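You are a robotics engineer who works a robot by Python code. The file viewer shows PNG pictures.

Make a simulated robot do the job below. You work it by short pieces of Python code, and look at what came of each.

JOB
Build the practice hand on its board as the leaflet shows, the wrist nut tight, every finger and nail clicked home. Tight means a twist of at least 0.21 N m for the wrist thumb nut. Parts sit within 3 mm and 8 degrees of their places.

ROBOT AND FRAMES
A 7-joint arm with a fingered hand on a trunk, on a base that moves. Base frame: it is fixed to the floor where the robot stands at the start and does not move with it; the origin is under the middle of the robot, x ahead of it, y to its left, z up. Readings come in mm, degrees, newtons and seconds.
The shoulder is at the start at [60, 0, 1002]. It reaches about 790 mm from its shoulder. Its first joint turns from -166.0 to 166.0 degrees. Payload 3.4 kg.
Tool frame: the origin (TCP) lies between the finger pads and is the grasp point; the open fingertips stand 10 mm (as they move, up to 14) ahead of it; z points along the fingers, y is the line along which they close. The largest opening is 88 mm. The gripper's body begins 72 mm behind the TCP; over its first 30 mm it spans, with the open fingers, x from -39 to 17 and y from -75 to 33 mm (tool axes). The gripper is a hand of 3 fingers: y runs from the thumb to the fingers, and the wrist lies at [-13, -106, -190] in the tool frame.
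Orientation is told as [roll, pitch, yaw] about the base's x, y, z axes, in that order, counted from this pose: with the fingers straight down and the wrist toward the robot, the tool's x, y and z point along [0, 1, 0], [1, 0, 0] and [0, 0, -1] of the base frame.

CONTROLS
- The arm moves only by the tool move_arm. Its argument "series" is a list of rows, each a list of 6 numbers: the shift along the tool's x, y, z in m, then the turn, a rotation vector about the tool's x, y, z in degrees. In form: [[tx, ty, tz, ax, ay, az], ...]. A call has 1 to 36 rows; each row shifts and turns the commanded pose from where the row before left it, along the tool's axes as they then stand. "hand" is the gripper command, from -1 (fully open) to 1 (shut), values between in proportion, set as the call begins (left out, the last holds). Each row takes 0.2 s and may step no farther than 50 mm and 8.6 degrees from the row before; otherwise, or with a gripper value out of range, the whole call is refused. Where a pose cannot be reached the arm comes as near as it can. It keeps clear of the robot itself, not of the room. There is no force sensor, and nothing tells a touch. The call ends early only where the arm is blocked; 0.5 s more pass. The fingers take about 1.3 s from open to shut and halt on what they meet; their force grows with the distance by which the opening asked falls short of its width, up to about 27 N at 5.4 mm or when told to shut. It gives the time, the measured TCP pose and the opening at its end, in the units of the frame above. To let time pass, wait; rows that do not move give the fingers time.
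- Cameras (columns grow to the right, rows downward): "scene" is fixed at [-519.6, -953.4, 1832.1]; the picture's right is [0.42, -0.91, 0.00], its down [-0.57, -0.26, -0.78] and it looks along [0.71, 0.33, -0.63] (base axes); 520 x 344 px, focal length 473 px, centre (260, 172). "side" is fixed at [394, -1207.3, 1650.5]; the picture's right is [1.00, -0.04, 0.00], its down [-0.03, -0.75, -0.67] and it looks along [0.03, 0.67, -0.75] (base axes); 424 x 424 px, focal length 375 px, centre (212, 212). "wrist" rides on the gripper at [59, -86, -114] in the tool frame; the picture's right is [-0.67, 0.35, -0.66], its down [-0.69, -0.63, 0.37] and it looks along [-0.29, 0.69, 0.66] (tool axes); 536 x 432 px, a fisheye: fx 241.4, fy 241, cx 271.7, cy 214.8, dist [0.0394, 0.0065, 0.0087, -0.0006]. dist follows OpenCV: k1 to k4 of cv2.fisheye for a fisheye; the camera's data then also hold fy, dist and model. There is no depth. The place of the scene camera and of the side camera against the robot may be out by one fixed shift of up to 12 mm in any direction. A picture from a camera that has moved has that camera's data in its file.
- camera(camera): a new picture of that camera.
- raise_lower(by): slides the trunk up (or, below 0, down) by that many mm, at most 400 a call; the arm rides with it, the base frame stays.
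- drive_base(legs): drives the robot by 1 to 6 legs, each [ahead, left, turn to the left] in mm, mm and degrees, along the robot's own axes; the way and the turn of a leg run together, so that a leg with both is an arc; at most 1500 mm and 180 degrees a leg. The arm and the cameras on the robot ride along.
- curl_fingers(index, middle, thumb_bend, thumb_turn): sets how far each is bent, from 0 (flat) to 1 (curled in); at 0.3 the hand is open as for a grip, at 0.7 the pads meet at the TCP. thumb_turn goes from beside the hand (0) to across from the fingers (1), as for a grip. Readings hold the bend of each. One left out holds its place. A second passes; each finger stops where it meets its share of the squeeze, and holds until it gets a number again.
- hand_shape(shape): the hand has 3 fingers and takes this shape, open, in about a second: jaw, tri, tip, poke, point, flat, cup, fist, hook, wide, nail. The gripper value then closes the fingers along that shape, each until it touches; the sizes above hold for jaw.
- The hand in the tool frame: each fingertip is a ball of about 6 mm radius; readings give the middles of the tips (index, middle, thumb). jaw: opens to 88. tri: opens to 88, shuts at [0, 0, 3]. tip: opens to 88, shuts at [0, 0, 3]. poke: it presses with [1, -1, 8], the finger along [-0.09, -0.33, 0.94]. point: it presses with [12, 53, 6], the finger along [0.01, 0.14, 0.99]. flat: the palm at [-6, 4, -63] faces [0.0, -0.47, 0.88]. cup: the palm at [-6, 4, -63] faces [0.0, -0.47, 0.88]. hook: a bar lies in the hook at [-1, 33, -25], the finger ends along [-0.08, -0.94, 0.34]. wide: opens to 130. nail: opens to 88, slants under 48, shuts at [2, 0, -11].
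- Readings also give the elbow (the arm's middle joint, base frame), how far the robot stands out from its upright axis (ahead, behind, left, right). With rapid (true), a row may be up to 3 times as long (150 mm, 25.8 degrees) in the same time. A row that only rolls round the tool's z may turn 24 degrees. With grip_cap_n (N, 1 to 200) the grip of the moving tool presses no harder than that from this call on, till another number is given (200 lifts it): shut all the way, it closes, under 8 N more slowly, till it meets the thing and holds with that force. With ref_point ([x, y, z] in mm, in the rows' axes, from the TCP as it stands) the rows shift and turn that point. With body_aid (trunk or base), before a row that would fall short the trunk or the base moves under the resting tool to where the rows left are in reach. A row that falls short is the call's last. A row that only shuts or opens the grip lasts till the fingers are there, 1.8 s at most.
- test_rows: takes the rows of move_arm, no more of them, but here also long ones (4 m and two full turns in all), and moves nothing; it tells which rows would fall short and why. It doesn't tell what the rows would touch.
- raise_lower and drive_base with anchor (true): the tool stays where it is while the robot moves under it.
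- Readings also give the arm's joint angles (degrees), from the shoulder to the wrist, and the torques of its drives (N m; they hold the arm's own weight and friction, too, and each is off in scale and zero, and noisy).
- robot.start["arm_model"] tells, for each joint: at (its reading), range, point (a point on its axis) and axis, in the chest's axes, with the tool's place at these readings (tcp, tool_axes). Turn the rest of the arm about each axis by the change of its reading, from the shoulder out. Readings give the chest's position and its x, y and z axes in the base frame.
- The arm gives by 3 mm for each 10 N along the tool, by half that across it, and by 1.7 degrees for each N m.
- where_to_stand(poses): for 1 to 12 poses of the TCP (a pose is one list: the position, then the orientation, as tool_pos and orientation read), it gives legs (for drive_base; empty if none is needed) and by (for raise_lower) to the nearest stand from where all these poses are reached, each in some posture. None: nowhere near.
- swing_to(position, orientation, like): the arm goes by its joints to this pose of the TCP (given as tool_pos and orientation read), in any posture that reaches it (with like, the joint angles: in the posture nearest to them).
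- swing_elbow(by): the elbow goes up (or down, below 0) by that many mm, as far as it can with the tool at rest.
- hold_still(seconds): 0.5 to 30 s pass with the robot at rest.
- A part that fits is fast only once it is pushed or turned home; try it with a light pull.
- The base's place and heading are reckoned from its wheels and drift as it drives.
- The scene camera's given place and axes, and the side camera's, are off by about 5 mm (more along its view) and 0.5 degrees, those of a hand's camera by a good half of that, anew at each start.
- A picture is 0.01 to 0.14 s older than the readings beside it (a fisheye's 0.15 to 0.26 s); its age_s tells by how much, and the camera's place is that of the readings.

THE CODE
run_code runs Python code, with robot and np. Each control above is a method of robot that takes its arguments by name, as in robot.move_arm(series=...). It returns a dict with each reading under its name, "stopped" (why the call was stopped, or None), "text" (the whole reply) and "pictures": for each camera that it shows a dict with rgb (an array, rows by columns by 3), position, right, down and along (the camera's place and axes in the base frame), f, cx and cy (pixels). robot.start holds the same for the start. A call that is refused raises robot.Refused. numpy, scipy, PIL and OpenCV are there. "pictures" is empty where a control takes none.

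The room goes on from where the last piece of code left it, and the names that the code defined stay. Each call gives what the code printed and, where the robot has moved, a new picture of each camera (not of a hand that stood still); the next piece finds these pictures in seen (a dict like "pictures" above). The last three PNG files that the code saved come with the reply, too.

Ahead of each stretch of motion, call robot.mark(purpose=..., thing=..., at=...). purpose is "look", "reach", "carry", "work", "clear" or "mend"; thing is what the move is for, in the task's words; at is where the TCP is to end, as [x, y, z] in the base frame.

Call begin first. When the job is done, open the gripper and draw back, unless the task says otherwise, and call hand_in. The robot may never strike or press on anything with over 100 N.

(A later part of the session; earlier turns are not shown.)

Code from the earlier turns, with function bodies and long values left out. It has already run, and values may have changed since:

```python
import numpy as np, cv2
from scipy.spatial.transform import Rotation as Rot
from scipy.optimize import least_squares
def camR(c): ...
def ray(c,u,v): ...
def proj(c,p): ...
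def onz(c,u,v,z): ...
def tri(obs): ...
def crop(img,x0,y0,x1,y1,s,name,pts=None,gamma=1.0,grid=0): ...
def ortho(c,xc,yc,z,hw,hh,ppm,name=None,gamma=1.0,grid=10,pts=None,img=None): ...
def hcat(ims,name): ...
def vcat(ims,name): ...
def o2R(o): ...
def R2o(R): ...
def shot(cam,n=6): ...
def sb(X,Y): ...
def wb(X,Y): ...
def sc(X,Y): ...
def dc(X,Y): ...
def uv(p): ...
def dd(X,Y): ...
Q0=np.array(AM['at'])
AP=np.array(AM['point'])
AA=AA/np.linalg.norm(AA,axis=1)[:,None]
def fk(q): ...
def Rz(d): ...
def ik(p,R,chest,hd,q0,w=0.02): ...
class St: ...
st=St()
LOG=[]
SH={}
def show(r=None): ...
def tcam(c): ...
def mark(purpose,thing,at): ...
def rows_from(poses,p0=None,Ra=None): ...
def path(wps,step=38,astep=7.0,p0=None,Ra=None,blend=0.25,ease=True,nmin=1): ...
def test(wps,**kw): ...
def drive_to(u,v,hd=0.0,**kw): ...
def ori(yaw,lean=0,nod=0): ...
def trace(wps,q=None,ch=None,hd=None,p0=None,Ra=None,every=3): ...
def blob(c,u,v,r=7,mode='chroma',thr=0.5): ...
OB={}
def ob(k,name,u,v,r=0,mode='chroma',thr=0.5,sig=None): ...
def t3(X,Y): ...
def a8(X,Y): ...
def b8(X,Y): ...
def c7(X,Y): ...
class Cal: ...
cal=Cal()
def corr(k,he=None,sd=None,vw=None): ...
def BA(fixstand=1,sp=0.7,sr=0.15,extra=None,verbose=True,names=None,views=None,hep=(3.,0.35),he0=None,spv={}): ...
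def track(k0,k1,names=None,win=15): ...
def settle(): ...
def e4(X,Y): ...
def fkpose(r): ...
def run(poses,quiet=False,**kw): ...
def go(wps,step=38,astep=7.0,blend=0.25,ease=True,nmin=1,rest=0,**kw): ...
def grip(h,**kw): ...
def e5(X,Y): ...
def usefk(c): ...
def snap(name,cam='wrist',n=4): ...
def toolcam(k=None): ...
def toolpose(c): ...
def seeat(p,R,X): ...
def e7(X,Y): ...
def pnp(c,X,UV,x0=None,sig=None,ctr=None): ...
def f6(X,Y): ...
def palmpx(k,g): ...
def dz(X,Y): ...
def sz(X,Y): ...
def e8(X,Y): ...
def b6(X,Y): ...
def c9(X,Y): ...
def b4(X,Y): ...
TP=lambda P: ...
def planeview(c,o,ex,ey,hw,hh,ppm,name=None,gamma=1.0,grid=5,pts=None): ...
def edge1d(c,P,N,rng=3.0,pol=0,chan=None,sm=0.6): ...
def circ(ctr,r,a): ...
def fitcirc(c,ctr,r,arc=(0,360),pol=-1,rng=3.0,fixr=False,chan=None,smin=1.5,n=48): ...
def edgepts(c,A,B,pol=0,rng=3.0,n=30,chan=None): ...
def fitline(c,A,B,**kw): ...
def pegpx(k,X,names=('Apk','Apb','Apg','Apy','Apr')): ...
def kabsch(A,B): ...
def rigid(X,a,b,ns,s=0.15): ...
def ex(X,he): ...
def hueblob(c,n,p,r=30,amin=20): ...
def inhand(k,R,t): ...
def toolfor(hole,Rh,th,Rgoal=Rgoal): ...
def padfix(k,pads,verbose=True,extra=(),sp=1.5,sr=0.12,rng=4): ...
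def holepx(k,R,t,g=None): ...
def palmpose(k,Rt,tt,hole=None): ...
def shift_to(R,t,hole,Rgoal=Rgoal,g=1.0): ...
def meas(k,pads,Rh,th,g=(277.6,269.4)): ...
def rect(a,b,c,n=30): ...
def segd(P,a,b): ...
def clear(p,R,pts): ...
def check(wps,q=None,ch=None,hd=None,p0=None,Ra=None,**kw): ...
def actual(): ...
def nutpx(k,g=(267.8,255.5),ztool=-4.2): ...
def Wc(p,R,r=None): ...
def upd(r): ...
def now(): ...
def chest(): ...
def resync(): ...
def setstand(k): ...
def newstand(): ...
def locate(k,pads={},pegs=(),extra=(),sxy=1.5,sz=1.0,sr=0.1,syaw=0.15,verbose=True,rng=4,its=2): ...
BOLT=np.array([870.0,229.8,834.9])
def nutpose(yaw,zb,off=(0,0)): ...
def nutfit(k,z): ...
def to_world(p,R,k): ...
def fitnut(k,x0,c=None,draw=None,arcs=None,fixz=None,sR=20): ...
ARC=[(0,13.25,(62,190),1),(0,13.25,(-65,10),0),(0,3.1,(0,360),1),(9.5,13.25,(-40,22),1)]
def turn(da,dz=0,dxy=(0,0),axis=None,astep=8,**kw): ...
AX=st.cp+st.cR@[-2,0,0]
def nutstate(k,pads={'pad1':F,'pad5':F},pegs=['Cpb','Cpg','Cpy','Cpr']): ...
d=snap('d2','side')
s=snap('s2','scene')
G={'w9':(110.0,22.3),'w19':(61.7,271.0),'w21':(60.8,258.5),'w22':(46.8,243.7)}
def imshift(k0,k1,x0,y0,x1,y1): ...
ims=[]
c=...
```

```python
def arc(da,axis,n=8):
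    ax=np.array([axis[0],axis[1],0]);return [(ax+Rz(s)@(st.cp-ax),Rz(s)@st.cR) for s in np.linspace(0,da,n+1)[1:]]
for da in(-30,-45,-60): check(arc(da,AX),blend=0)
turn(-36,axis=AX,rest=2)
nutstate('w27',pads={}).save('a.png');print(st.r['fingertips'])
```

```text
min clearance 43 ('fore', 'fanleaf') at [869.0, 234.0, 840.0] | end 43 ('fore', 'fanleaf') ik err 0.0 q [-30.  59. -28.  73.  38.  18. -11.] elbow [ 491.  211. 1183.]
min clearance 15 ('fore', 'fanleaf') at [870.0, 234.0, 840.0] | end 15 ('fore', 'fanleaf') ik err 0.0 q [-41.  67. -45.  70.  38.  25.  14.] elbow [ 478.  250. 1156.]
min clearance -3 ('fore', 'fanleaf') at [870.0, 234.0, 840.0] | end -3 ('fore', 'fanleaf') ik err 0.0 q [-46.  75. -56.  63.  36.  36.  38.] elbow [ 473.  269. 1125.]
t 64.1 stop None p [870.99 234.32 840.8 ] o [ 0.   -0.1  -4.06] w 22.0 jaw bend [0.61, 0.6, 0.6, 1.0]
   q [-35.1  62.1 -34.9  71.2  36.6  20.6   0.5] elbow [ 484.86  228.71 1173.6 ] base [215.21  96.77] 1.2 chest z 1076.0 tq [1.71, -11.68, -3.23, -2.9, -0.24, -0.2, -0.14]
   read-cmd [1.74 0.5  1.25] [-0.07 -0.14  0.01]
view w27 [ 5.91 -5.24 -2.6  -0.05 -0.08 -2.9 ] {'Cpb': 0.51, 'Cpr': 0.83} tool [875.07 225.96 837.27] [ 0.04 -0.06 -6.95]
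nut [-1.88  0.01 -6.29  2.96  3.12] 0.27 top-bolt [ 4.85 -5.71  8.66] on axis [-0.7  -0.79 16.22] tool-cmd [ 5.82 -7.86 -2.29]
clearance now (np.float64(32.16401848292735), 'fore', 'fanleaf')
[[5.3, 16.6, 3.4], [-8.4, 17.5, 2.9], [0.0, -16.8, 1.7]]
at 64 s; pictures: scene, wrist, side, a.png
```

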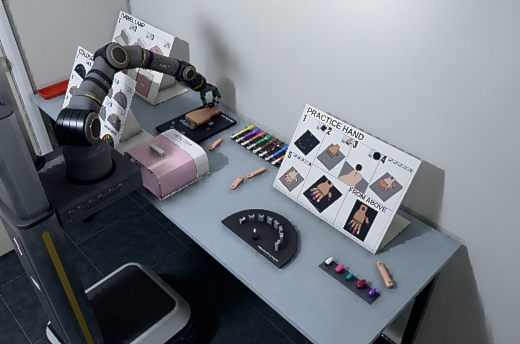

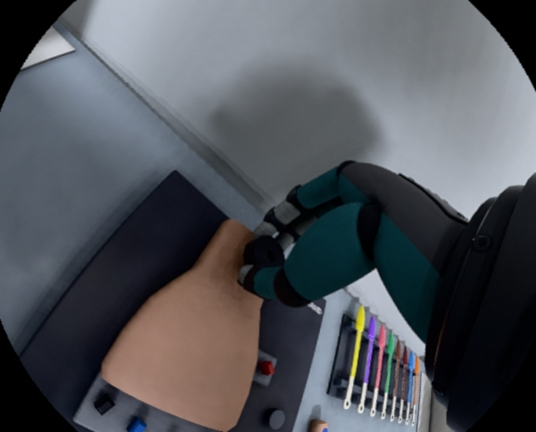

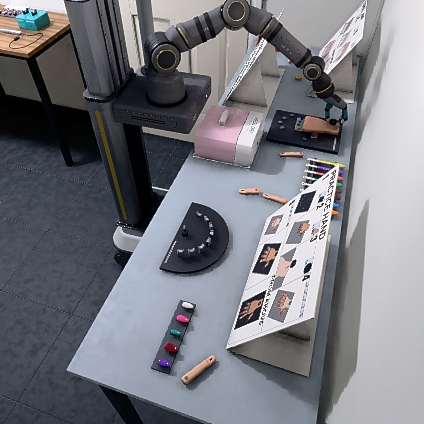

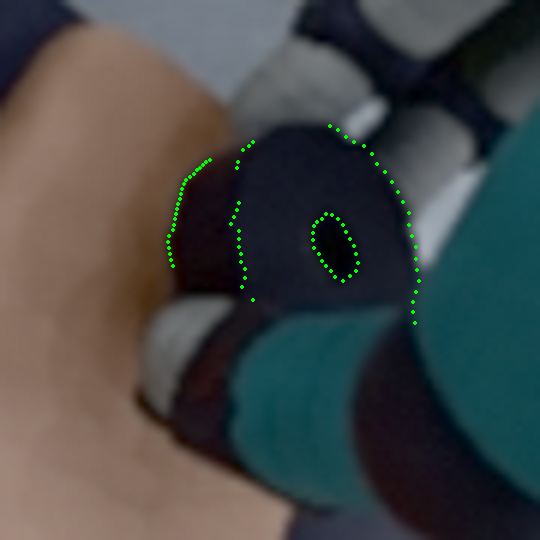

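```python
ZB=800.0
lf,lb,rb=[np.array([*cal.X[n][:2],ZB]) for n in('boardlf','boardlb','boardrb')];rf=lf+(rb-lb)
def lerp(a,b,s): return a+(b-a)*s
for k_ in('w8','w14','w15','w22','w23','w24','w26'):
    c=corr(k_);out=[]
    for nm,A,B in(('left',lerp(lf,lb,.05),lerp(lf,lb,.97)),('back',lerp(lb,rb,.03),lerp(lb,rb,.97)),('right',lerp(rb,rf,.03),lerp(rb,rf,.6)),('front',lerp(rf,lf,.3),lerp(rf,lf,.97))):
        E,s=edgepts(c,A,B,rng=4,n=60);ok=(s>6)&(E[:,0]>3)&(E[:,0]<532)&(E[:,1]>3)&(E[:,1]<428)&(np.hypot(E[:,0]-271.7,E[:,1]-214.8)<280)
        if ok.sum()<12: continue
        X=np.array([onz(c,*e,ZB) for e in E[ok]]);d=(B-A)/np.linalg.norm(B-A);n_=np.array([-d[1],d[0],0]);o=(X-A)@n_;t_=(X-A)@d/np.linalg.norm(B-A)
        f=least_squares(lambda x:o-x[0]-x[1]*(t_-.5),[np.median(o),0],loss='cauchy',f_scale=0.2);out.append((nm,int(ok.sum()),f.x.round(2).tolist(),round(float(np.median(np.abs(f.fun))),2)))
    print(k_,c['position'].round(),out)
```

```text
w8 [704. 229. 976.] [('left', 60, [0.53, 0.4], 0.09), ('back', 34, [-0.64, -0.76], 0.07), ('front', 28, [0.91, -1.0], 0.04)]
w14 [741. 149. 948.] [('back', 44, [-0.66, -0.36], 0.08), ('front', 36, [0.16, -1.12], 0.07)]
w15 [762. 147. 943.] [('left', 17, [-0.42, 0.68], 0.05), ('back', 42, [-0.56, -0.65], 0.09)]
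w22 [677. 252. 978.] [('left', 45, [0.86, 0.28], 0.05), ('front', 45, [1.51, -0.71], 0.06)]
w23 [779. 179. 976.] [('left', 58, [0.29, 0.84], 0.09), ('back', 49, [0.09, -0.5], 0.22)]
w24 [778. 182. 961.] [('left', 57, [0.24, 0.84], 0.07), ('back', 39, [0.08, -0.48], 0.11)]
w26 [766. 234. 954.] [('left', 42, [0.61, 0.32], 0.09), ('back', 46, [0.07, -1.45], 0.11)]
at 64 s; pictures: none, as the robot has not moved
```

```python
libD=r'''
BC={'lf':np.array([651.0,314.2,ZB]),'lb':np.array([910.6,308.0,ZB]),'rb':np.array([906.5,120.5,ZB])};BC['rf']=BC['lf']+BC['rb']-BC['lb']
HANDPOLY=np.array([[228,300],[232,262],[240,240],[252,222],[290,175],[340,152],[440,205],[536,160],[536,432],[425,432],[415,345],[372,275],[300,318],[250,318]],np.int32)
def inview(E,m=4):
    ok=(E[:,0]>m)&(E[:,0]<535-m)&(E[:,1]>m)&(E[:,1]<431-m)&(np.hypot(E[:,0]-271.7,E[:,1]-214.8)<278)
    return ok&np.array([cv2.pointPolygonTest(HANDPOLY,(float(e[0]),float(e[1])),False)<0 for e in E])
def boardedges(c,rng=3.0):
    out=[];ks=['lf','lb','rb','rf'];ctr=sum(BC.values())/4
    for a,b in zip(ks,ks[1:]+ks[:1]):
        A,B=BC[a],BC[b];d=(B-A)/np.linalg.norm(B-A);n=np.array([-d[1],d[0],0]);n*=np.sign((A-ctr)@n)
        if (c['position']-A)@n>-8: continue
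        X=np.linspace(A+6*d,B-6*d,22);P=proj(c,X);N=proj(c,X+d*.5)-P;N=np.stack([N[:,1],-N[:,0]],-1);N/=np.linalg.norm(N,axis=1,keepdims=True)
        N*=np.sign(((proj(c,X+n)-P)*N).sum(1))[:,None];t,s=edge1d(c,P,N,rng,1);E=P+t[:,None]*N
        ok=inview(E)&(s>4)
        for i in np.where(ok)[0]:
            pin=c['rgb'][int(round(np.clip(E[i,1]-3*N[i,1],0,431))),int(round(np.clip(E[i,0]-3*N[i,0],0,535)))];po=c['rgb'][int(round(np.clip(E[i,1]+3*N[i,1],0,431))),int(round(np.clip(E[i,0]+3*N[i,0],0,535)))]
            if pin[2]>pin[0] and po[2]>po[0]-2: out.append((X[i],E[i],N[i]))
    return out
def locate(k,pads={},pegs=(),extra=(),sxy=2.5,sz=1.5,sr=0.1,syaw=0.15,verbose=True,rng=4,its=3,edges=True):
    for it in range(its):
        obs=list(extra);c=corr(k);nm=['x']*len(obs)
        for n,arc in pads.items():
            if not inview(proj(c,circ(cal.X[n],8,np.radians(np.linspace(*arc,8))))).all(): continue
            ct,r,e,m=fitcirc(c,cal.X[n],7.8,arc,rng=rng if it==0 else 2.5,fixr=arc!=(0,360))
            if m>=36 and abs(r-7.8)<0.35 and e<0.3: obs.append((cal.X[n],proj(c,ct),0.15));nm.append(n)
            elif verbose and it==its-1: print('  bad',n,r,e,m)
        for n in pegs:
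            if not inview(proj(c,cal.X[n])[None],12)[0]: continue
            p=hueblob(c,'A'+n[1:],proj(c,cal.X[n]),r=22)
            if p is not None: obs.append((cal.X[n],p,0.25));nm.append(n)
        ed=boardedges(c,rng+1 if it==0 else 2.5) if edges else []
        if ed: EX,EE,EN=[np.array(a) for a in zip(*ed)]
        def f(v):
            c=corr(k,vw=v);return np.r_[np.ravel([(proj(c,X)-u)/s for X,u,s in obs]),((proj(c,EX)-EE)*EN).sum(1)/0.9 if ed else [],v/[sxy,sxy,sz,sr,sr,syaw]]
        s=least_squares(f,cal.view.get(k,np.zeros(6)),loss='soft_l1',f_scale=1.5);cal.view[k]=s.x
    c=corr(k)
    for n,(X,u,sg) in zip(nm,obs):
        if n!='x': OB.setdefault(n,{})[k]=(u,sg)
    if verbose: print('view',k,s.x,{n:round(float(np.linalg.norm(proj(c,X)-u)),2) for n,(X,u,sg) in zip(nm,obs)},'edges',len(ed),np.round(np.median(np.abs(((proj(c,EX)-EE)*EN).sum(1))),2) if ed else '','tool',toolpose(c)[0],R2o(toolpose(c)[1]))
    return c
ALLP={'pad%d'%i:(0,360) for i in range(1,6)};ALLG=['Cpb','Cpg','Cpy','Cpr']
'''
open('libD.py','w').write(libD);exec(libD)
for n in('Cpb','Cpr'): OB[n].pop('w27',None)
cal.view.pop('w27')
def nutinfo(k):
    c=locate(k,ALLP,ALLG);pt,Rt=toolpose(c);x_,b,e,im=fitnut(k,[-2,0,-4.6,0,0],fixz=0.3,arcs=ARC)
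    o,d=ray(c,*proj(toolcam(),x_[:3]));s=(BOLT[:2]-o[:2])@d[:2]/(d[:2]@d[:2]);q=o+s*d
    print('   nut',x_,round(e,2),'px',proj(toolcam(),x_[:3]),'on axis',q-BOLT,'tool-cmd',pt-SH[k]['cp']);return im
for k_ in('w24','w25','w26','w27'): nutinfo(k_)
```

```text
view w24 [ 0.76 -1.59 -0.07  0.07  0.05  0.06] {'pad1': 0.08, 'pad5': 0.08, 'Cpb': 0.15, 'Cpg': 0.21, 'Cpy': 0.17, 'Cpr': 0.2} edges 29 0.2 tool [869.16 231.07 848.55] [-0.05 -0.11 62.08]
   nut [-0.87 -1.9  -6.14  3.04 -2.87] 0.21 px [267.51 256.68] on axis [ 0.13 -0.25 18.49] tool-cmd [ 2.01 -2.5   1.79]
view w25 [ 0.52 -2.26  0.59  0.07  0.02 -0.02] {'pad1': 0.04, 'pad5': 0.09, 'Cpb': 0.11, 'Cpg': 0.21, 'Cpy': 0.21, 'Cpr': 0.27} edges 29 0.2 tool [867.4  231.74 842.71] [-0.15 -0.23 62.09]
   nut [-1.07 -0.16 -5.42  0.37 -8.51] 0.28 px [267.98 255.06] on axis [-0.91  1.73 12.26] tool-cmd [ 1.25 -1.83  3.95]
view w26 [ 0.97 -4.07  0.28 -0.05  0.01  0.14] {'Cpb': 0.24, 'Cpg': 0.1, 'Cpy': 0.18, 'Cpr': 0.21} edges 27 0.11 tool [869.08 231.39 842.37] [ 0.03 -0.18 32.06]
   nut [-2.5   1.77 -4.59 -1.49 -4.88] 0.24 px [269.77 254.54] on axis [ 0.02  0.47 13.97] tool-cmd [ 1.02 -2.13  2.81]
view w27 [-1.03 -3.56 -0.44  0.23 -0.01 -0.07] {'Cpr': 2.76} edges 17 0.82 tool [871.21 232.12 839.03] [ 0.31  0.03 -4.12]
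   nut [-1.88  0.01 -6.29  2.96  3.12] 0.27 px [269.9  255.33] on axis [ 0.62  0.78 11.02] tool-cmd [ 1.96 -1.7  -0.52]
at 64 s; pictures: none, as the robot has not moved
```

```python
def overlay(k,box=(0,0,536,432),s=2,name='a.png',extra=(),gamma=0.6):
    c=corr(k);ks=['lf','lb','rb','rf'];P=[]
    for a,b in zip(ks,ks[1:]+ks[:1]): P+=list(np.linspace(BC[a],BC[b],40))
    for i in range(1,6): P+=list(circ(cal.X['pad%d'%i],7.8,np.linspace(0,6.28,12)))
    P+=[cal.X[n] for n in('Cpk','Cpb','Cpg','Cpy','Cpr')]+list(extra)
    return crop(c['rgb'],*box,s,name,gamma=gamma,pts=proj(c,np.array(P)),grid=20)
OB['Cpr'].pop('w27',None)
overlay('w27',(10,150,370,432),4)
```

```text
at 64 s; pictures: a.png
```

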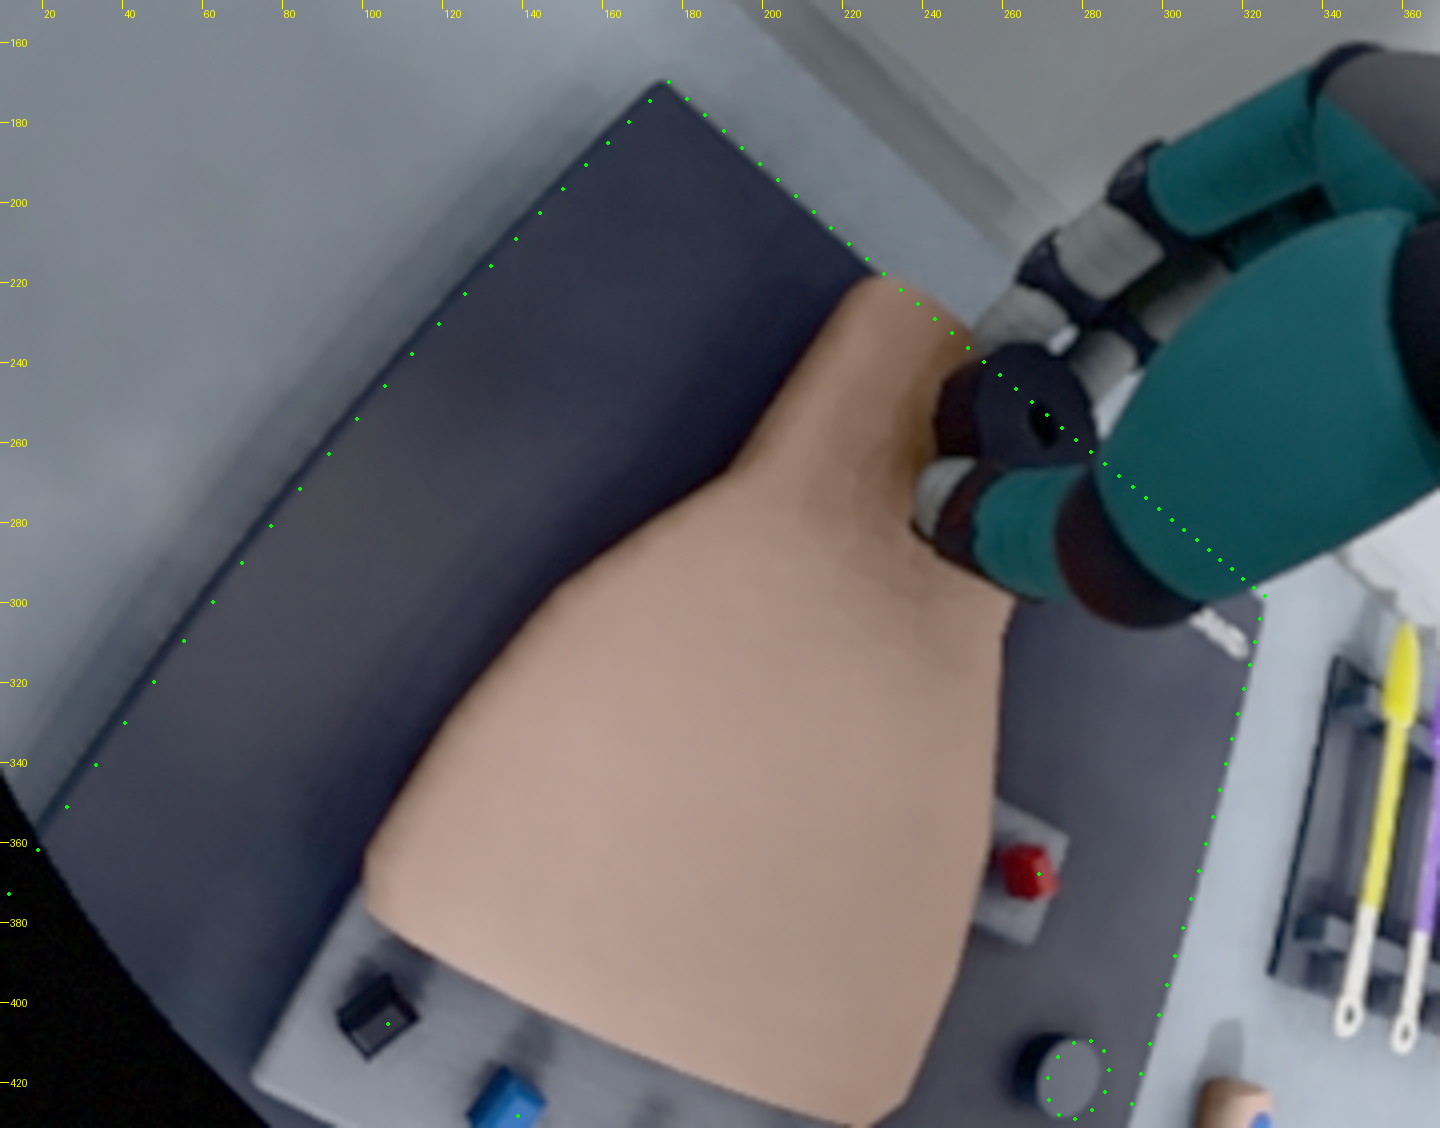

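```python
BC['rb']=BC['lb']+Rz(-1.3)@[0,-190,0];BC['rf']=BC['lf']+BC['rb']-BC['lb']
cal.view.pop('w27');nutinfo('w27')
go([(st.cp+[0,0,3.5],None)],step=2,rest=2)
snap('w28');nutinfo('w28').save('a.png');print(st.r['fingertips'])
```

```text
view w27 [-0.54 -5.37 -0.85  0.1   0.01 -0.03] {'Cpr': 0.58} edges 30 0.17 tool [871.72 230.12 838.74] [ 0.18  0.04 -4.08]
   nut [-1.88  0.01 -6.29  2.96  3.12] 0.27 px [269.9  255.33] on axis [-0.14 -0.18 12.42] tool-cmd [ 2.47 -3.7  -0.81]
t 65.6 stop None p [869.75 233.04 844.6 ] o [ 0.    0.   -4.06] w 21.3 jaw bend [0.62, 0.61, 0.6, 1.0]
   q [-35.2  61.3 -35.   71.8  36.3  20.8   0.3] elbow [ 482.01  226.54 1176.1 ] base [215.21  96.77] 1.2 chest z 1076.1 tq [0.07, -12.28, -2.45, -4.47, 0.02, -0.36, -0.03]
   read-cmd [ 0.49 -0.78  1.55] [-0.06 -0.04  0.01]
view w28 [-1.03 -5.09 -1.48  0.1   0.01 -0.1 ] {'pad1': 0.14, 'Cpr': 0.23} edges 29 0.29 tool [870.13 228.56 842.75] [ 0.08  0.05 -4.09]
   nut [-2.47 -0.67 -5.44  0.11  2.99] 0.25 px [269.25 257.09] on axis [-2.08 -2.55 15.11] tool-cmd [ 0.88 -5.26 -0.3 ]
[[4.7, 15.9, 3.2], [-8.4, 17.5, 2.9], [-0.9, -16.8, 2.9]]
at 66 s; pictures: scene, wrist, side, a.png
```

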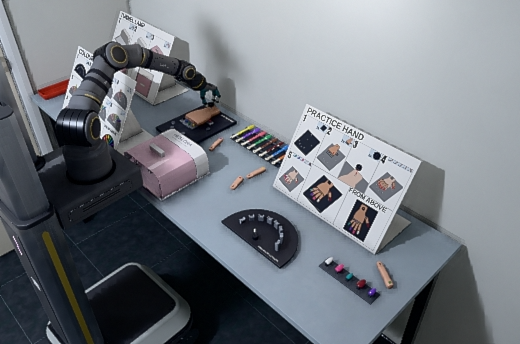

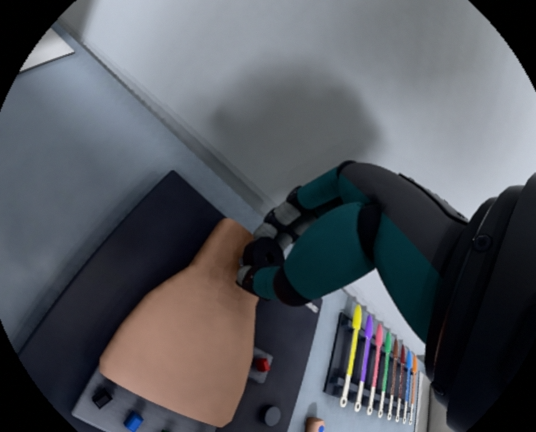

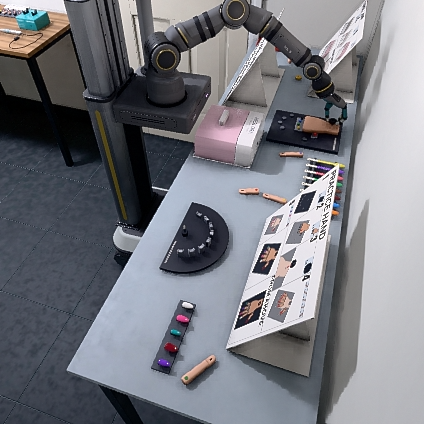

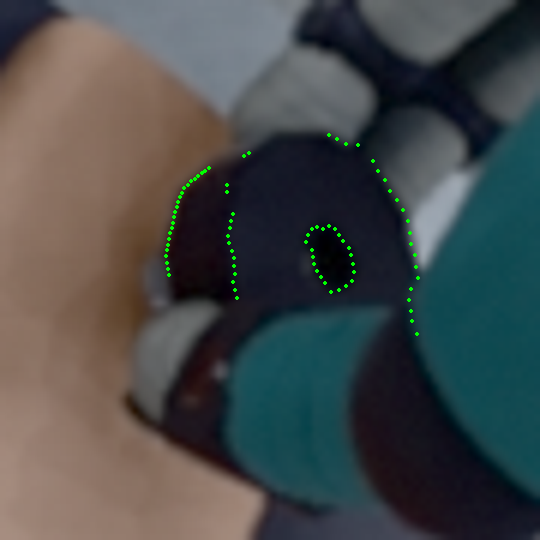

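```python
ims=[]
for k_ in('w23','w26','w27','w28'):
    c=corr(k_);pts=list(proj(c,circ([BOLT[0],BOLT[1],824.2],3.3,np.linspace(0,6.28,16))))+list(proj(c,np.array([BOLT+[0,0,z] for z in(0,5,10,15)])))
    ims.append(crop(c['rgb'],220,225,295,290,10,None,gamma=0.45,pts=pts,grid=10))
vcat([hcat(ims[:2],None),hcat(ims[2:],None)],'a.png')
# gravity model from free readings, for contact forces
def gbasis(q):
    R=np.eye(3);t=np.zeros(3);pts=[];axs=[];Rs=[]
    for i in range(7):
        pts.append(R@AP[i]+t);axs.append(R@AA[i]);Ri=Rot.from_rotvec(AA[i]*np.radians(q[i]-Q0[i])).as_matrix();t=t+R@(AP[i]-Ri@AP[i]);R=R@Ri;Rs.append(R)
    B=np.zeros((7,28));g=np.array([0,0,9.81])
    for l in range(7):
        for j in range(l+1):
            B[j,4*l]=axs[j]@np.cross((pts[l]-pts[j])/1000,g)
            for a in range(3): B[j,4*l+1+a]=axs[j]@np.cross(Rs[l][:,a]*0.1,g)
    return B
free=[l for l in LOG if l['time_s']<10.6 or 20<l['time_s']<27 or 45<l['time_s']<48 or 52<l['time_s']<59 or l['time_s']>65]
def fitgrav(free):
    A=np.vstack([np.hstack([gbasis(l['joint angles']),np.eye(7)]) for l in free]);b=np.concatenate([l['joint torques'] for l in free])
    w=np.tile(1/np.array([.25,.3,.2,.15,.06,.06,.04]),len(free));x=np.linalg.solve((A*w[:,None]).T@(A*w[:,None])+np.diag([0.5]*28+[10]*7),(A*w[:,None]).T@(b*w))
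    print('rms',(A@x-b).reshape(-1,7).std(0),len(free));return x
GM=fitgrav(free)
def wrench(r=None,pt=(0,0,0)):
    r=r or st.r;q=np.array(r['joint angles']);d=np.array(r['joint torques'])-np.hstack([gbasis(q),np.eye(7)])@GM
    a,b,pts,ax=fk(q);a=a+b@np.array(pt,float);J=np.hstack([np.cross(ax,(a-pts)/1000),ax]);w=1/np.array([.25,.3,.2,.15,.06,.06,.04])
    F=np.linalg.solve((J*w[:,None]).T@(J*w[:,None])+np.diag([1/400]*3+[1/0.09]*3),(J*w[:,None]).T@(-d*w))
    Q=Rz(r['robot x, y, heading'][2]+19.3);return Q@F[:3],Q@F[3:]
for k_ in('w16','w18','w20','w21','w24','w25','w26','w27','w28'): print(k_,*wrench(SH[k_]['r']))
```

```text
rms [0.17 0.25 0.12 0.17 0.03 0.06 0.03] 25
w16 [-0.2   1.1   1.69] [-0.01 -0.12 -0.02]
w18 [2.05 1.63 3.34] [-0.19  0.1   0.06]
w20 [-0.7   2.34  1.95] [-0.04 -0.24 -0.1 ]
w21 [-0.28 -0.46  0.18] [ 0.04 -0.05 -0.03]
w24 [ 0.18 -0.01  0.48] [-0.04  0.07  0.07]
w25 [-1.72 -0.71  6.17] [-0.03 -0.04  0.01]
w26 [2.48 3.57 4.65] [-0.17  0.24  0.08]
w27 [1.31 3.66 0.88] [-0.25  0.07 -0.21]
w28 [-1.01  0.29  0.26] [-0.08 -0.22 -0.1 ]
at 66 s; pictures: a.png
```

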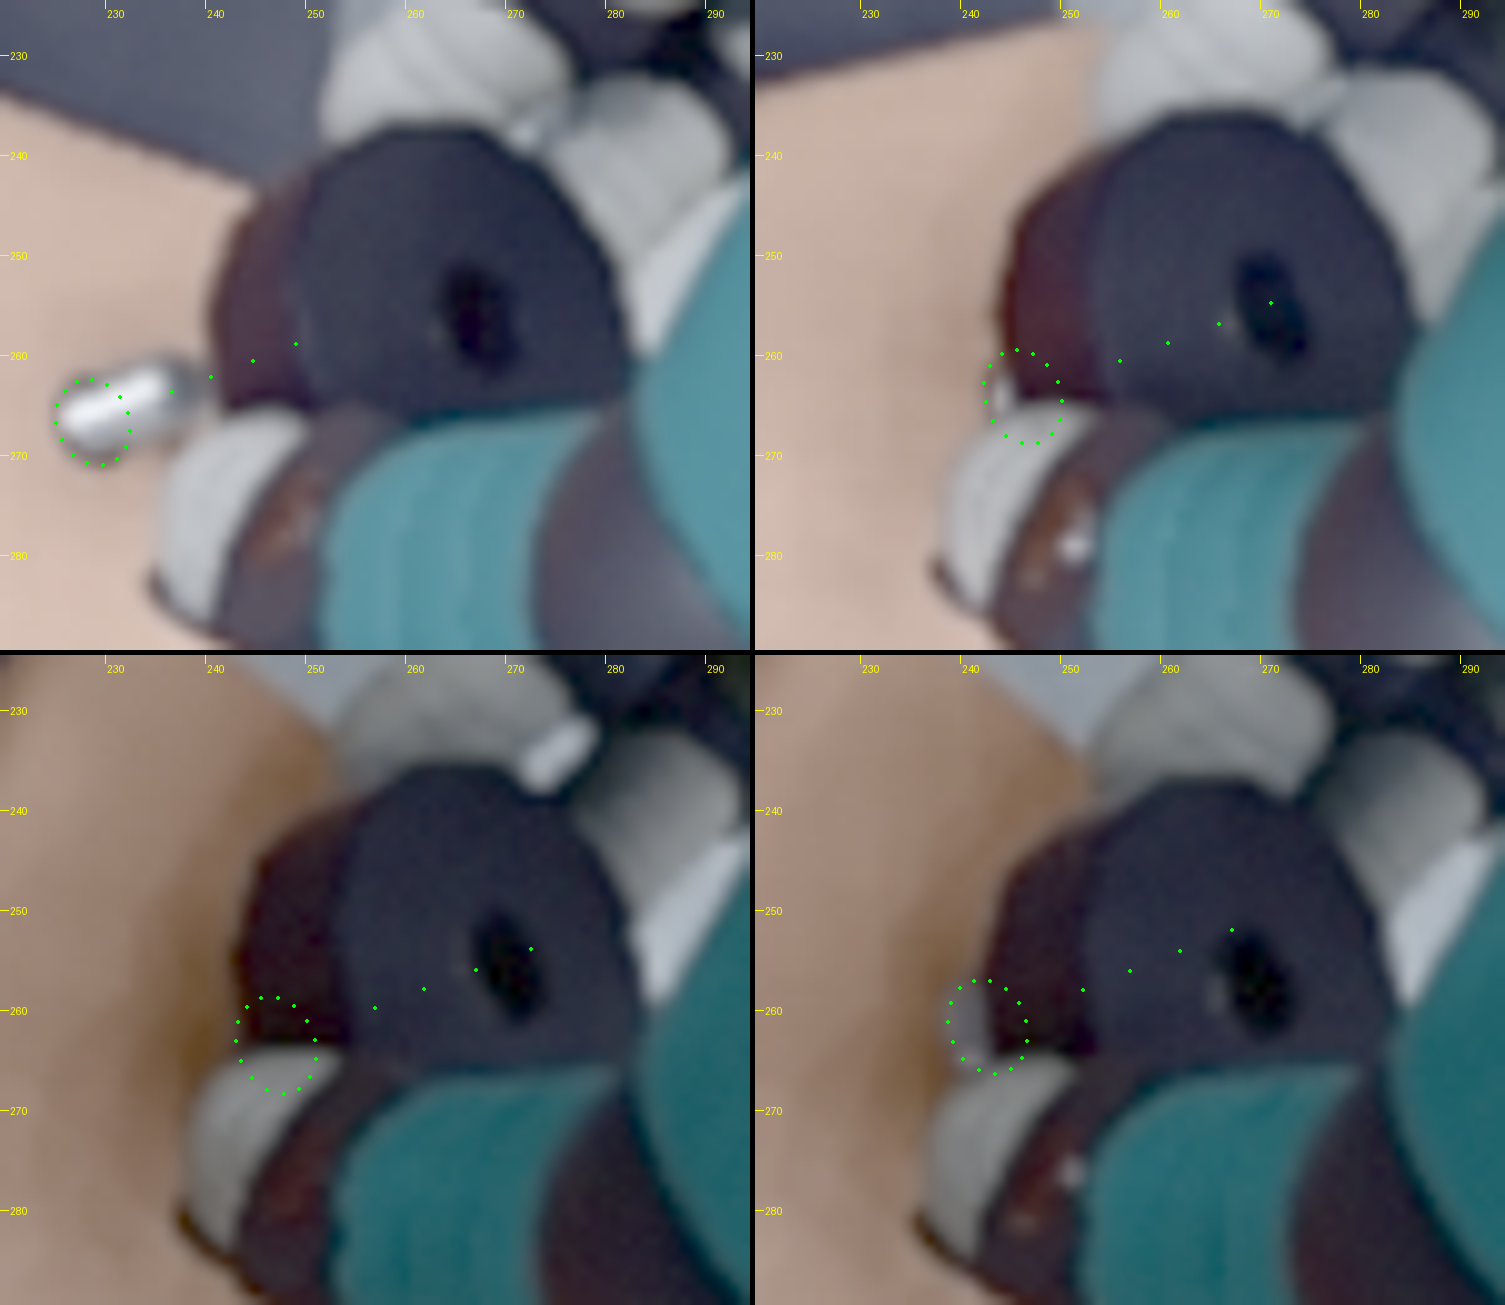

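```python
d=snap('d3','side',8);s=snap('s3','scene',8);cal.view['d3']=cal.view['d0'].copy();cal.view['s3']=cal.view['s0'].copy()
c=corr('d3')
for n in('Cpr','Cpy','Cpg','Cpb','pad1','pad2','pad3'):
    p=proj(c,cal.X[n]);print(n,p,blob(c,*p,3,'chroma' if n[0]=='C' else 'light')-p)
pt,Rt=toolpose(corr('w28'));tips=np.array(st.r['fingertips'])@Rt.T+pt
ims=[]
for zt in(-4.8,-8.3):
    top=pt+Rt@onz(toolcam(),269.25,257.1,zt);print(top)
    a=np.linspace(0,6.28,24);pts=np.vstack([circ(top,13.3,a),circ(top-[0,0,9.5],13.3,a),tips,[[BOLT[0],BOLT[1],824.2]]])
    ims.append(crop(d['rgb'],322,108,346,130,28,None,gamma=0.6,pts=proj(c,pts)))
hcat(ims,'a.png')
```

```text
Cpr [314.5  134.26] [ 0.17 -1.22]
Cpy [297.88 127.21] [ 0.1  -0.39]
Cpg [297.77 123.79] [0.25 0.46]
Cpb [299.53 120.72] [ 0.71 -0.69]
pad1 [303.98 138.25] [0.14 0.14]
pad2 [281.95 126.84] [-0.21 -0.15]
pad3 [279.71 121.35] [-0.13  0.02]
[869.76 225.74 847.55]
[867.13 227.89 851.05]
at 66 s; pictures: a.png
```

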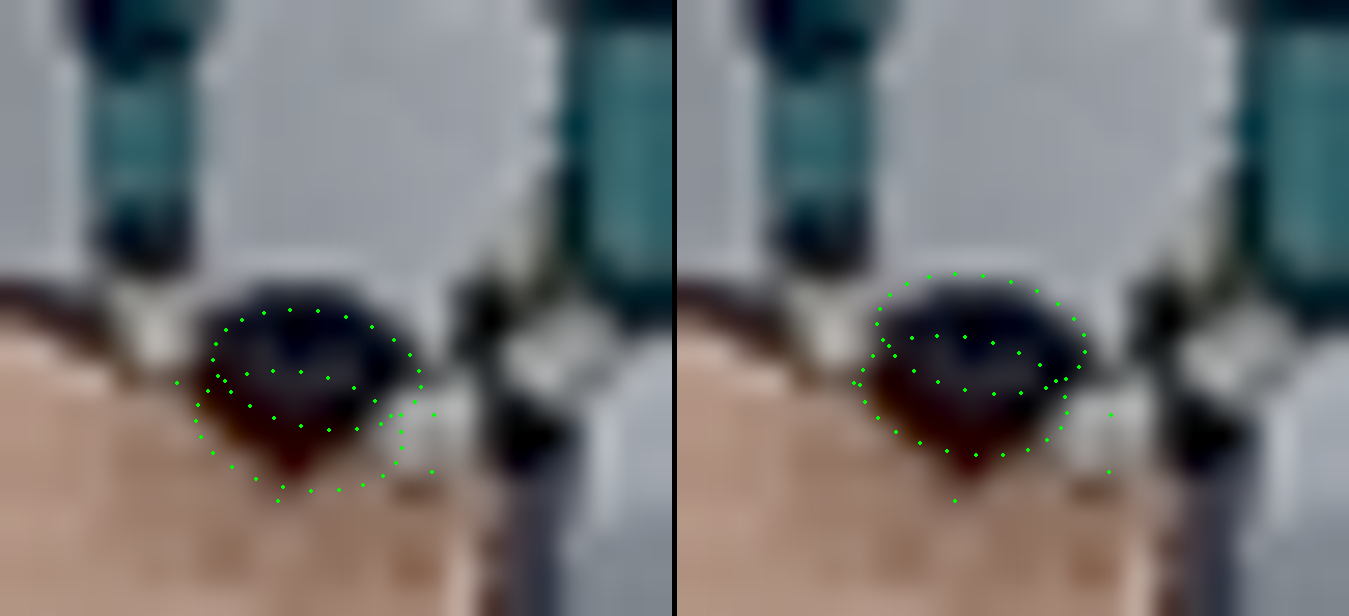

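```python
BOLT[2]=836.2
NUT=onz(toolcam(),269.4,256.8,-7.8);print(NUT)
def koff(y): return np.array([1.0,-5.1+2.7*(y+4)/66,-0.2+1.9*(y+4)/66])
def nutcmd(y,ztop,N=None,d=(0,0)):
    R=ori(y);return np.array([BOLT[0]+d[0],BOLT[1]+d[1],ztop])-R@(NUT if N is None else N)-koff(y),R
def stroke(y0,y1,z0,z1,N=None,d=(0,0),astep=8,rest=0,**kw):
    n=max(int(np.ceil(abs(y1-y0)/astep+1.2)),2);w=np.minimum(np.minimum(np.arange(1,n+1),np.arange(n,0,-1))/2.0,1);S=np.cumsum(w)/w.sum()
    ps=[nutcmd(y0+(y1-y0)*s,z0+(z1-z0)*s,N,d) for s in S]
    return run(ps+[ps[-1]]*rest,**kw)
check([nutcmd(y,852) for y in range(4,69,8)],blend=0)
mark('mend','wrist thumb nut',nutcmd(68,851.5)[0])
stroke(-4,68,851.5,851.5,rest=2)
def nutinfo(k,zt=None):
    c=locate(k,ALLP,ALLG);pt,Rt=toolpose(c);x_,b,e,im=fitnut(k,[-2,0,-4.6,0,0],fixz=0.3,arcs=ARC);px=proj(toolcam(),x_[:3])
    o,d=ray(c,*px);s=(BOLT[:2]-o[:2])@d[:2]/(d[:2]@d[:2]);q=o+s*d;n=onz(toolcam(),*px,NUT[2] if zt is None else zt)
    print('   nut fit',x_,round(e,2),'px',px,'| on axis',(q-BOLT)[:2],round(q[2],1),'ztool %.1f'%(pt[2]-q[2]),'| in hand',n,'->',(pt+Rt@n-BOLT)[:2],round((pt+Rt@n)[2],1),'| tool-cmd',pt-SH[k]['cp']);print('   wrench',*wrench(SH[k]['r']));return im
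snap('w29');nutinfo('w29').save('a.png');print(st.r['fingertips'])
```

```text
[-1.16 -2.3  -7.8 ]
min clearance 40 ('fore', 'fanleaf') at [870.0, 235.0, 843.0] | end 113 ('fore', 'fanleaf') ik err 0.0 q [  2.  75.  11.  37.  28.  56. -80.] elbow [ 540.  104. 1112.]
t 68.4 stop None p [870.12 233.17 842.5 ] o [-0.3   0.1  68.04] w 20.2 jaw bend [0.62, 0.61, 0.6, 1.0]
   q [  0.7  75.5   9.   35.2  29.8  57.1 -80.3] elbow [ 536.47  107.66 1110.2 ] base [215.21  96.77] 1.2 chest z 1074.9 tq [-0.07, -13.78, 1.44, -5.42, 0.41, -0.16, -0.02]
   read-cmd [ 1.34 -1.35  0.67] [-0.21 -0.24  0.04]
view w29 [ 0.41 -0.94  0.64  0.13  0.04 -0.48] {'pad1': 0.05, 'pad5': 0.11, 'Cpb': 0.11, 'Cpg': 0.19, 'Cpy': 0.16, 'Cpr': 0.28} edges 30 0.3 tool [869.99 232.53 841.73] [-0.07  0.03 67.45]
   nut fit [-2.18 -0.36 -5.13  3.55 -2.82] 0.24 px [268.77 256.55] | on axis [-0.17  0.27] 849.3 ztool -7.6 | in hand [-0.69 -2.48 -7.8 ] -> [-0.32  0.18] 849.5 | tool-cmd [ 1.21 -1.99 -0.1 ]
   wrench [-1.03 -0.09  0.47] [-0.1  -0.07 -0.1 ]
[[4.5, 14.3, 3.2], [-8.8, 15.8, 3.5], [-0.3, -17.6, 2.0]]
at 68 s; pictures: scene, wrist, side, a.png
```

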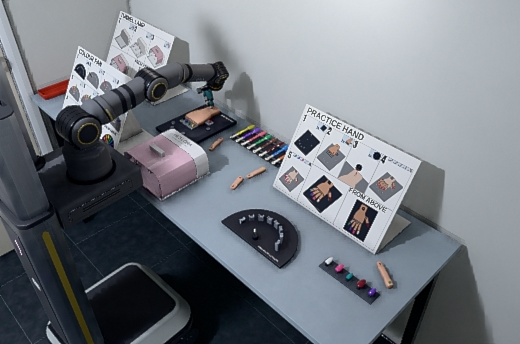

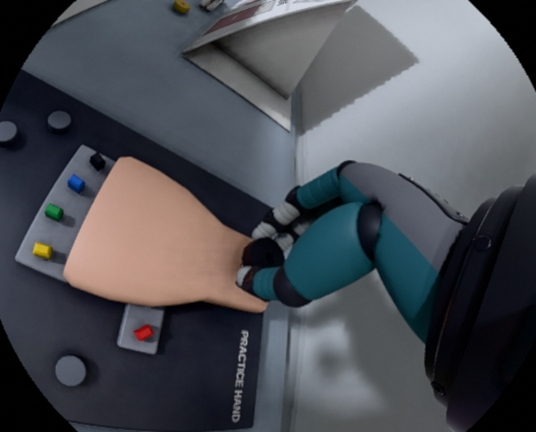

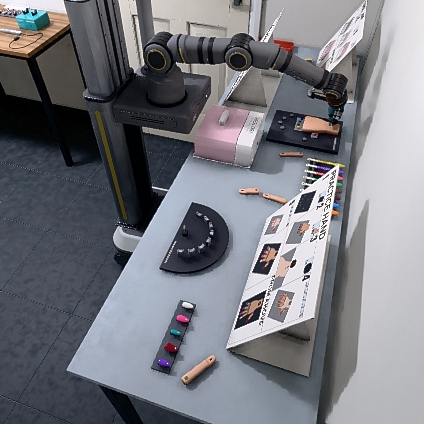

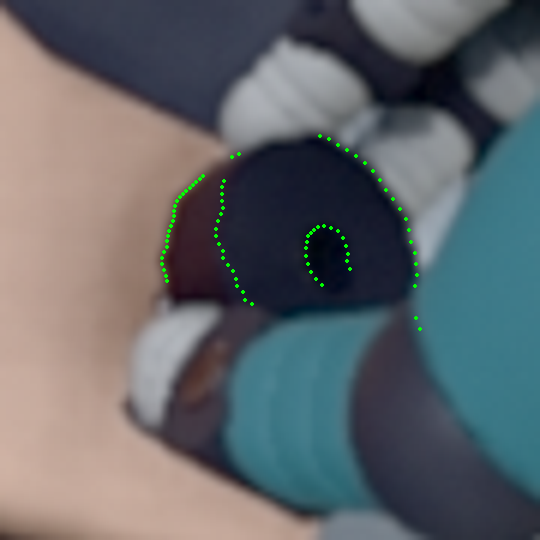

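```python
mark('work','wrist thumb nut',nutcmd(68,846)[0])
go([(st.cp+[0.2,-0.1,-3.8],None)],step=2,rest=3)
snap('w30');nutinfo('w30').save('a.png');print(st.r['fingertips'])
```

```text
t 70.0 stop None p [868.75 234.07 839.6 ] o [-0.3   0.   68.04] w 20.2 jaw bend [0.62, 0.61, 0.6, 1.0]
   q [  0.7  76.    9.   34.8  29.8  57.  -80.4] elbow [ 538.08  105.15 1107.2 ] base [215.21  96.77] 1.2 chest z 1074.9 tq [-0.03, -13.5, 1.12, -5.72, 0.34, -0.34, 0.0]
   read-cmd [-0.24 -0.36  1.57] [-0.11 -0.28  0.04]
view w30 [ 0.74 -1.23  0.78  0.15  0.05  0.02] {'pad1': 0.07, 'pad5': 0.1, 'Cpb': 0.17, 'Cpg': 0.18, 'Cpy': 0.1, 'Cpr': 0.22} edges 30 0.3 tool [870.06 232.59 839.09] [-0.09  0.03 67.9 ]
   nut fit [-2.06 -0.97 -5.44  3.48 -1.32] 0.21 px [268.63 257.04] | on axis [-0.04  0.06] 846.5 ztool -7.5 | in hand [-0.75 -2.84 -7.8 ] -> [-0.32 -0.12] 846.9 | tool-cmd [ 1.07 -1.83  1.06]
   wrench [-2.57 -0.13  0.84] [-0.01 -0.23 -0.11]
[[4.5, 14.3, 3.2], [-8.8, 15.8, 3.5], [-0.3, -17.6, 2.0]]
at 70 s; pictures: scene, wrist, side, a.png
```

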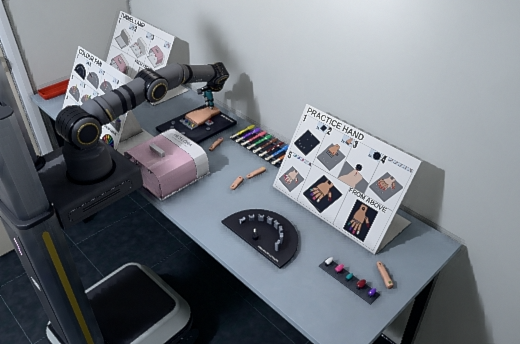

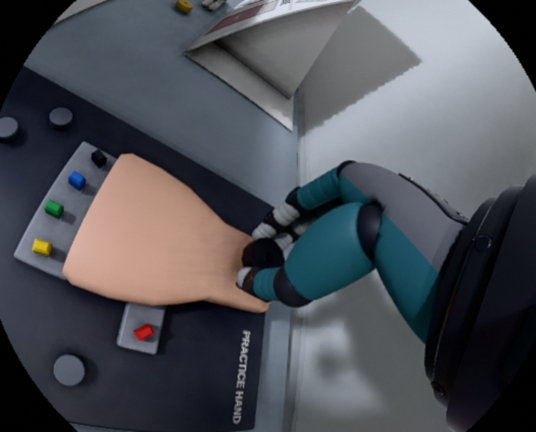

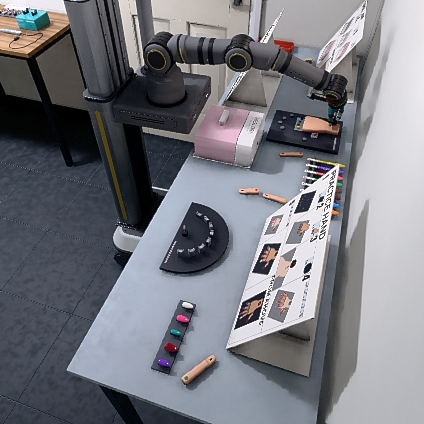

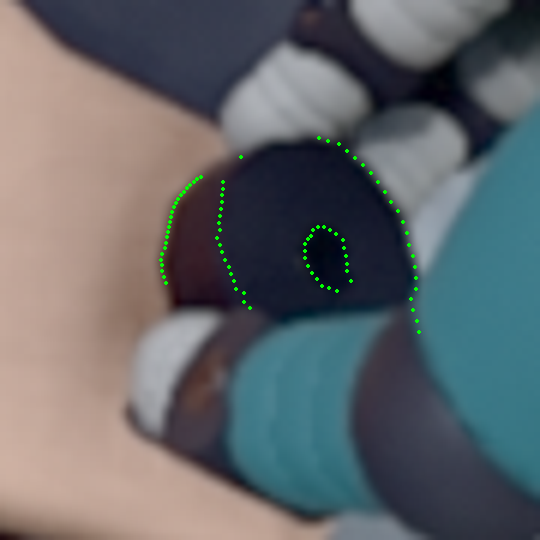

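```python
go([(st.cp+[-0.3,0,-2.5],None)],step=2,rest=3)
snap('w31');nutinfo('w31').save('a.png');print(st.r['fingertips'])
```

```text
t 71.3 stop None p [869.49 233.48 837.  ] o [-0.3   0.   68.04] w 20.6 jaw bend [0.63, 0.61, 0.61, 1.0]
   q [  0.7  76.2   9.1  35.   29.8  56.7 -80.7] elbow [ 539.45  107.01 1105.4 ] base [215.21  96.77] 1.2 chest z 1074.9 tq [-0.46, -13.65, 1.26, -5.2, 0.48, -0.25, 0.0]
   read-cmd [ 0.8  -0.95  1.47] [-0.11 -0.28  0.04]
view w31 [ 0.92 -1.44  0.71  0.15  0.04 -0.08] {'pad1': 0.05, 'pad5': 0.11, 'Cpb': 0.18, 'Cpg': 0.14, 'Cpy': 0.09, 'Cpr': 0.29} edges 29 0.3 tool [869.76 232.62 836.05] [-0.11  0.04 67.92]
   nut fit [-1.64 -0.26 -4.82  3.54 -3.52] 0.24 px [267.91 256.01] | on axis [-0.55  0.84] 843.0 ztool -7.0 | in hand [-0.01 -2.63 -7.8 ] -> [-1.23  0.39] 843.8 | tool-cmd [ 1.07 -1.81  0.52]
   wrench [-1.25 -0.69  1.19] [-0.09 -0.03 -0.03]
[[4.5, 14.3, 3.2], [-8.8, 15.8, 3.5], [1.3, -17.6, 1.3]]
at 71 s; pictures: scene, wrist, side, a.png
```

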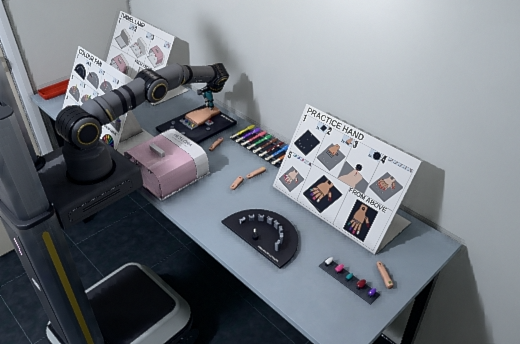

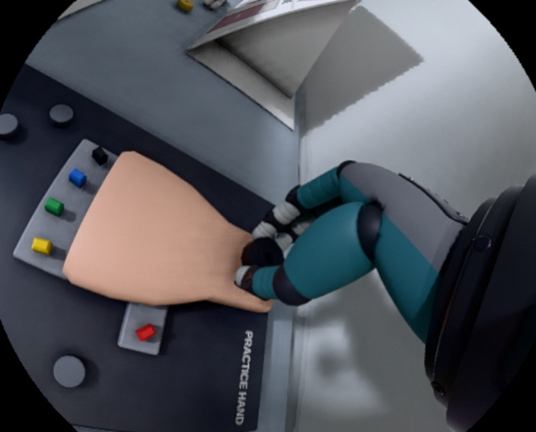

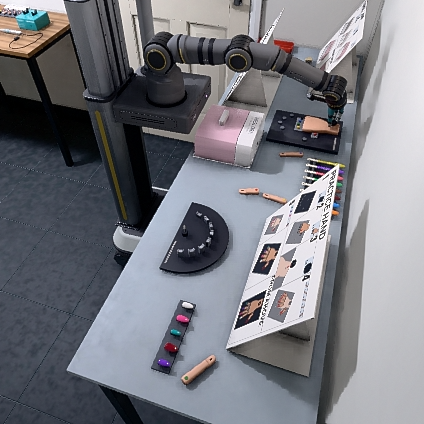

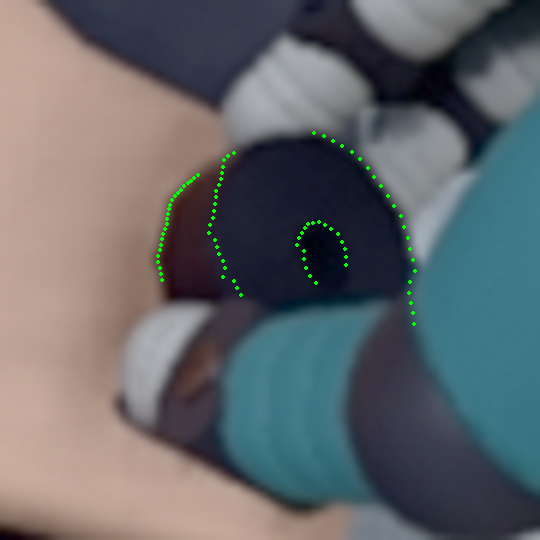

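```python
NUT=np.array([-0.9,-2.0,-7.3])
def koff(y): return np.array([1.0,-5.1+3.2*(y+4)/72,-0.2+0.8*(y+4)/72])
print(st.cp,nutcmd(68,843.3)[0])
go([nutcmd(68,841.3)],step=2,rest=1)
stroke(68,-8,841.3,840.3,rest=3);actual()
snap('w32');nutinfo('w32').save('a.png');print(st.r['fingertips'])
```

```text
[868.69 234.42 835.53] [868.91 233.89 835.4 ]
t 72.3 stop None p [868.6  233.59 834.8 ] o [-0.2   0.1  67.94] w 21.9 jaw bend [0.63, 0.61, 0.6, 1.0]
   q [  0.9  76.4   9.2  34.9  29.9  56.7 -80.9] elbow [ 537.9   105.09 1103.1 ] base [215.21  96.77] 1.2 chest z 1074.9 tq [0.9, -13.01, 0.5, -4.58, -0.05, -0.57, -0.06]
   read-cmd [-0.32 -0.3   1.4 ] [-0.17 -0.15 -0.06]
t 75.2 stop None p [871.75 236.39 834.1 ] o [ 0.1  -0.2  -7.96] w 20.8 jaw bend [0.63, 0.61, 0.6, 1.0]
   q [-38.3  65.2 -39.8  69.7  37.6  22.3   7. ] elbow [ 482.84  239.02 1163.  ] base [215.21  96.77] 1.2 chest z 1074.9 tq [0.73, -10.34, -3.32, -2.68, -0.24, -0.05, 0.01]
   read-cmd [0.64 0.7  0.86] [ 0.07 -0.21  0.04]
clearance now (np.float64(18.903058513948082), 'fore', 'fanleaf')
view w32 [ 0.74 -5.   -0.41  0.11  0.01 -0.08] {'pad1': 0.13, 'Cpr': 0.22} edges 29 0.22 tool [872.56 231.74 833.8 ] [ 0.1  -0.18 -8.06]
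   nut fit [-2.56  0.34 -5.42  2.58 -3.8 ] 0.23 px [269.9  255.98] | on axis [0.83 0.9 ] 841.5 ztool -7.7 | in hand [-1.51 -1.18 -7.3 ] -> [1.16 0.6 ] 841.1 | tool-cmd [ 1.45 -3.95  0.56]
   wrench [-0.24  1.62  2.64] [ 0.19 -0.12  0.22]
[[4.9, 14.2, 3.0], [-9.0, 17.1, 3.0], [0.4, -16.4, 1.7]]
at 75 s; pictures: scene, wrist, side, a.png
```

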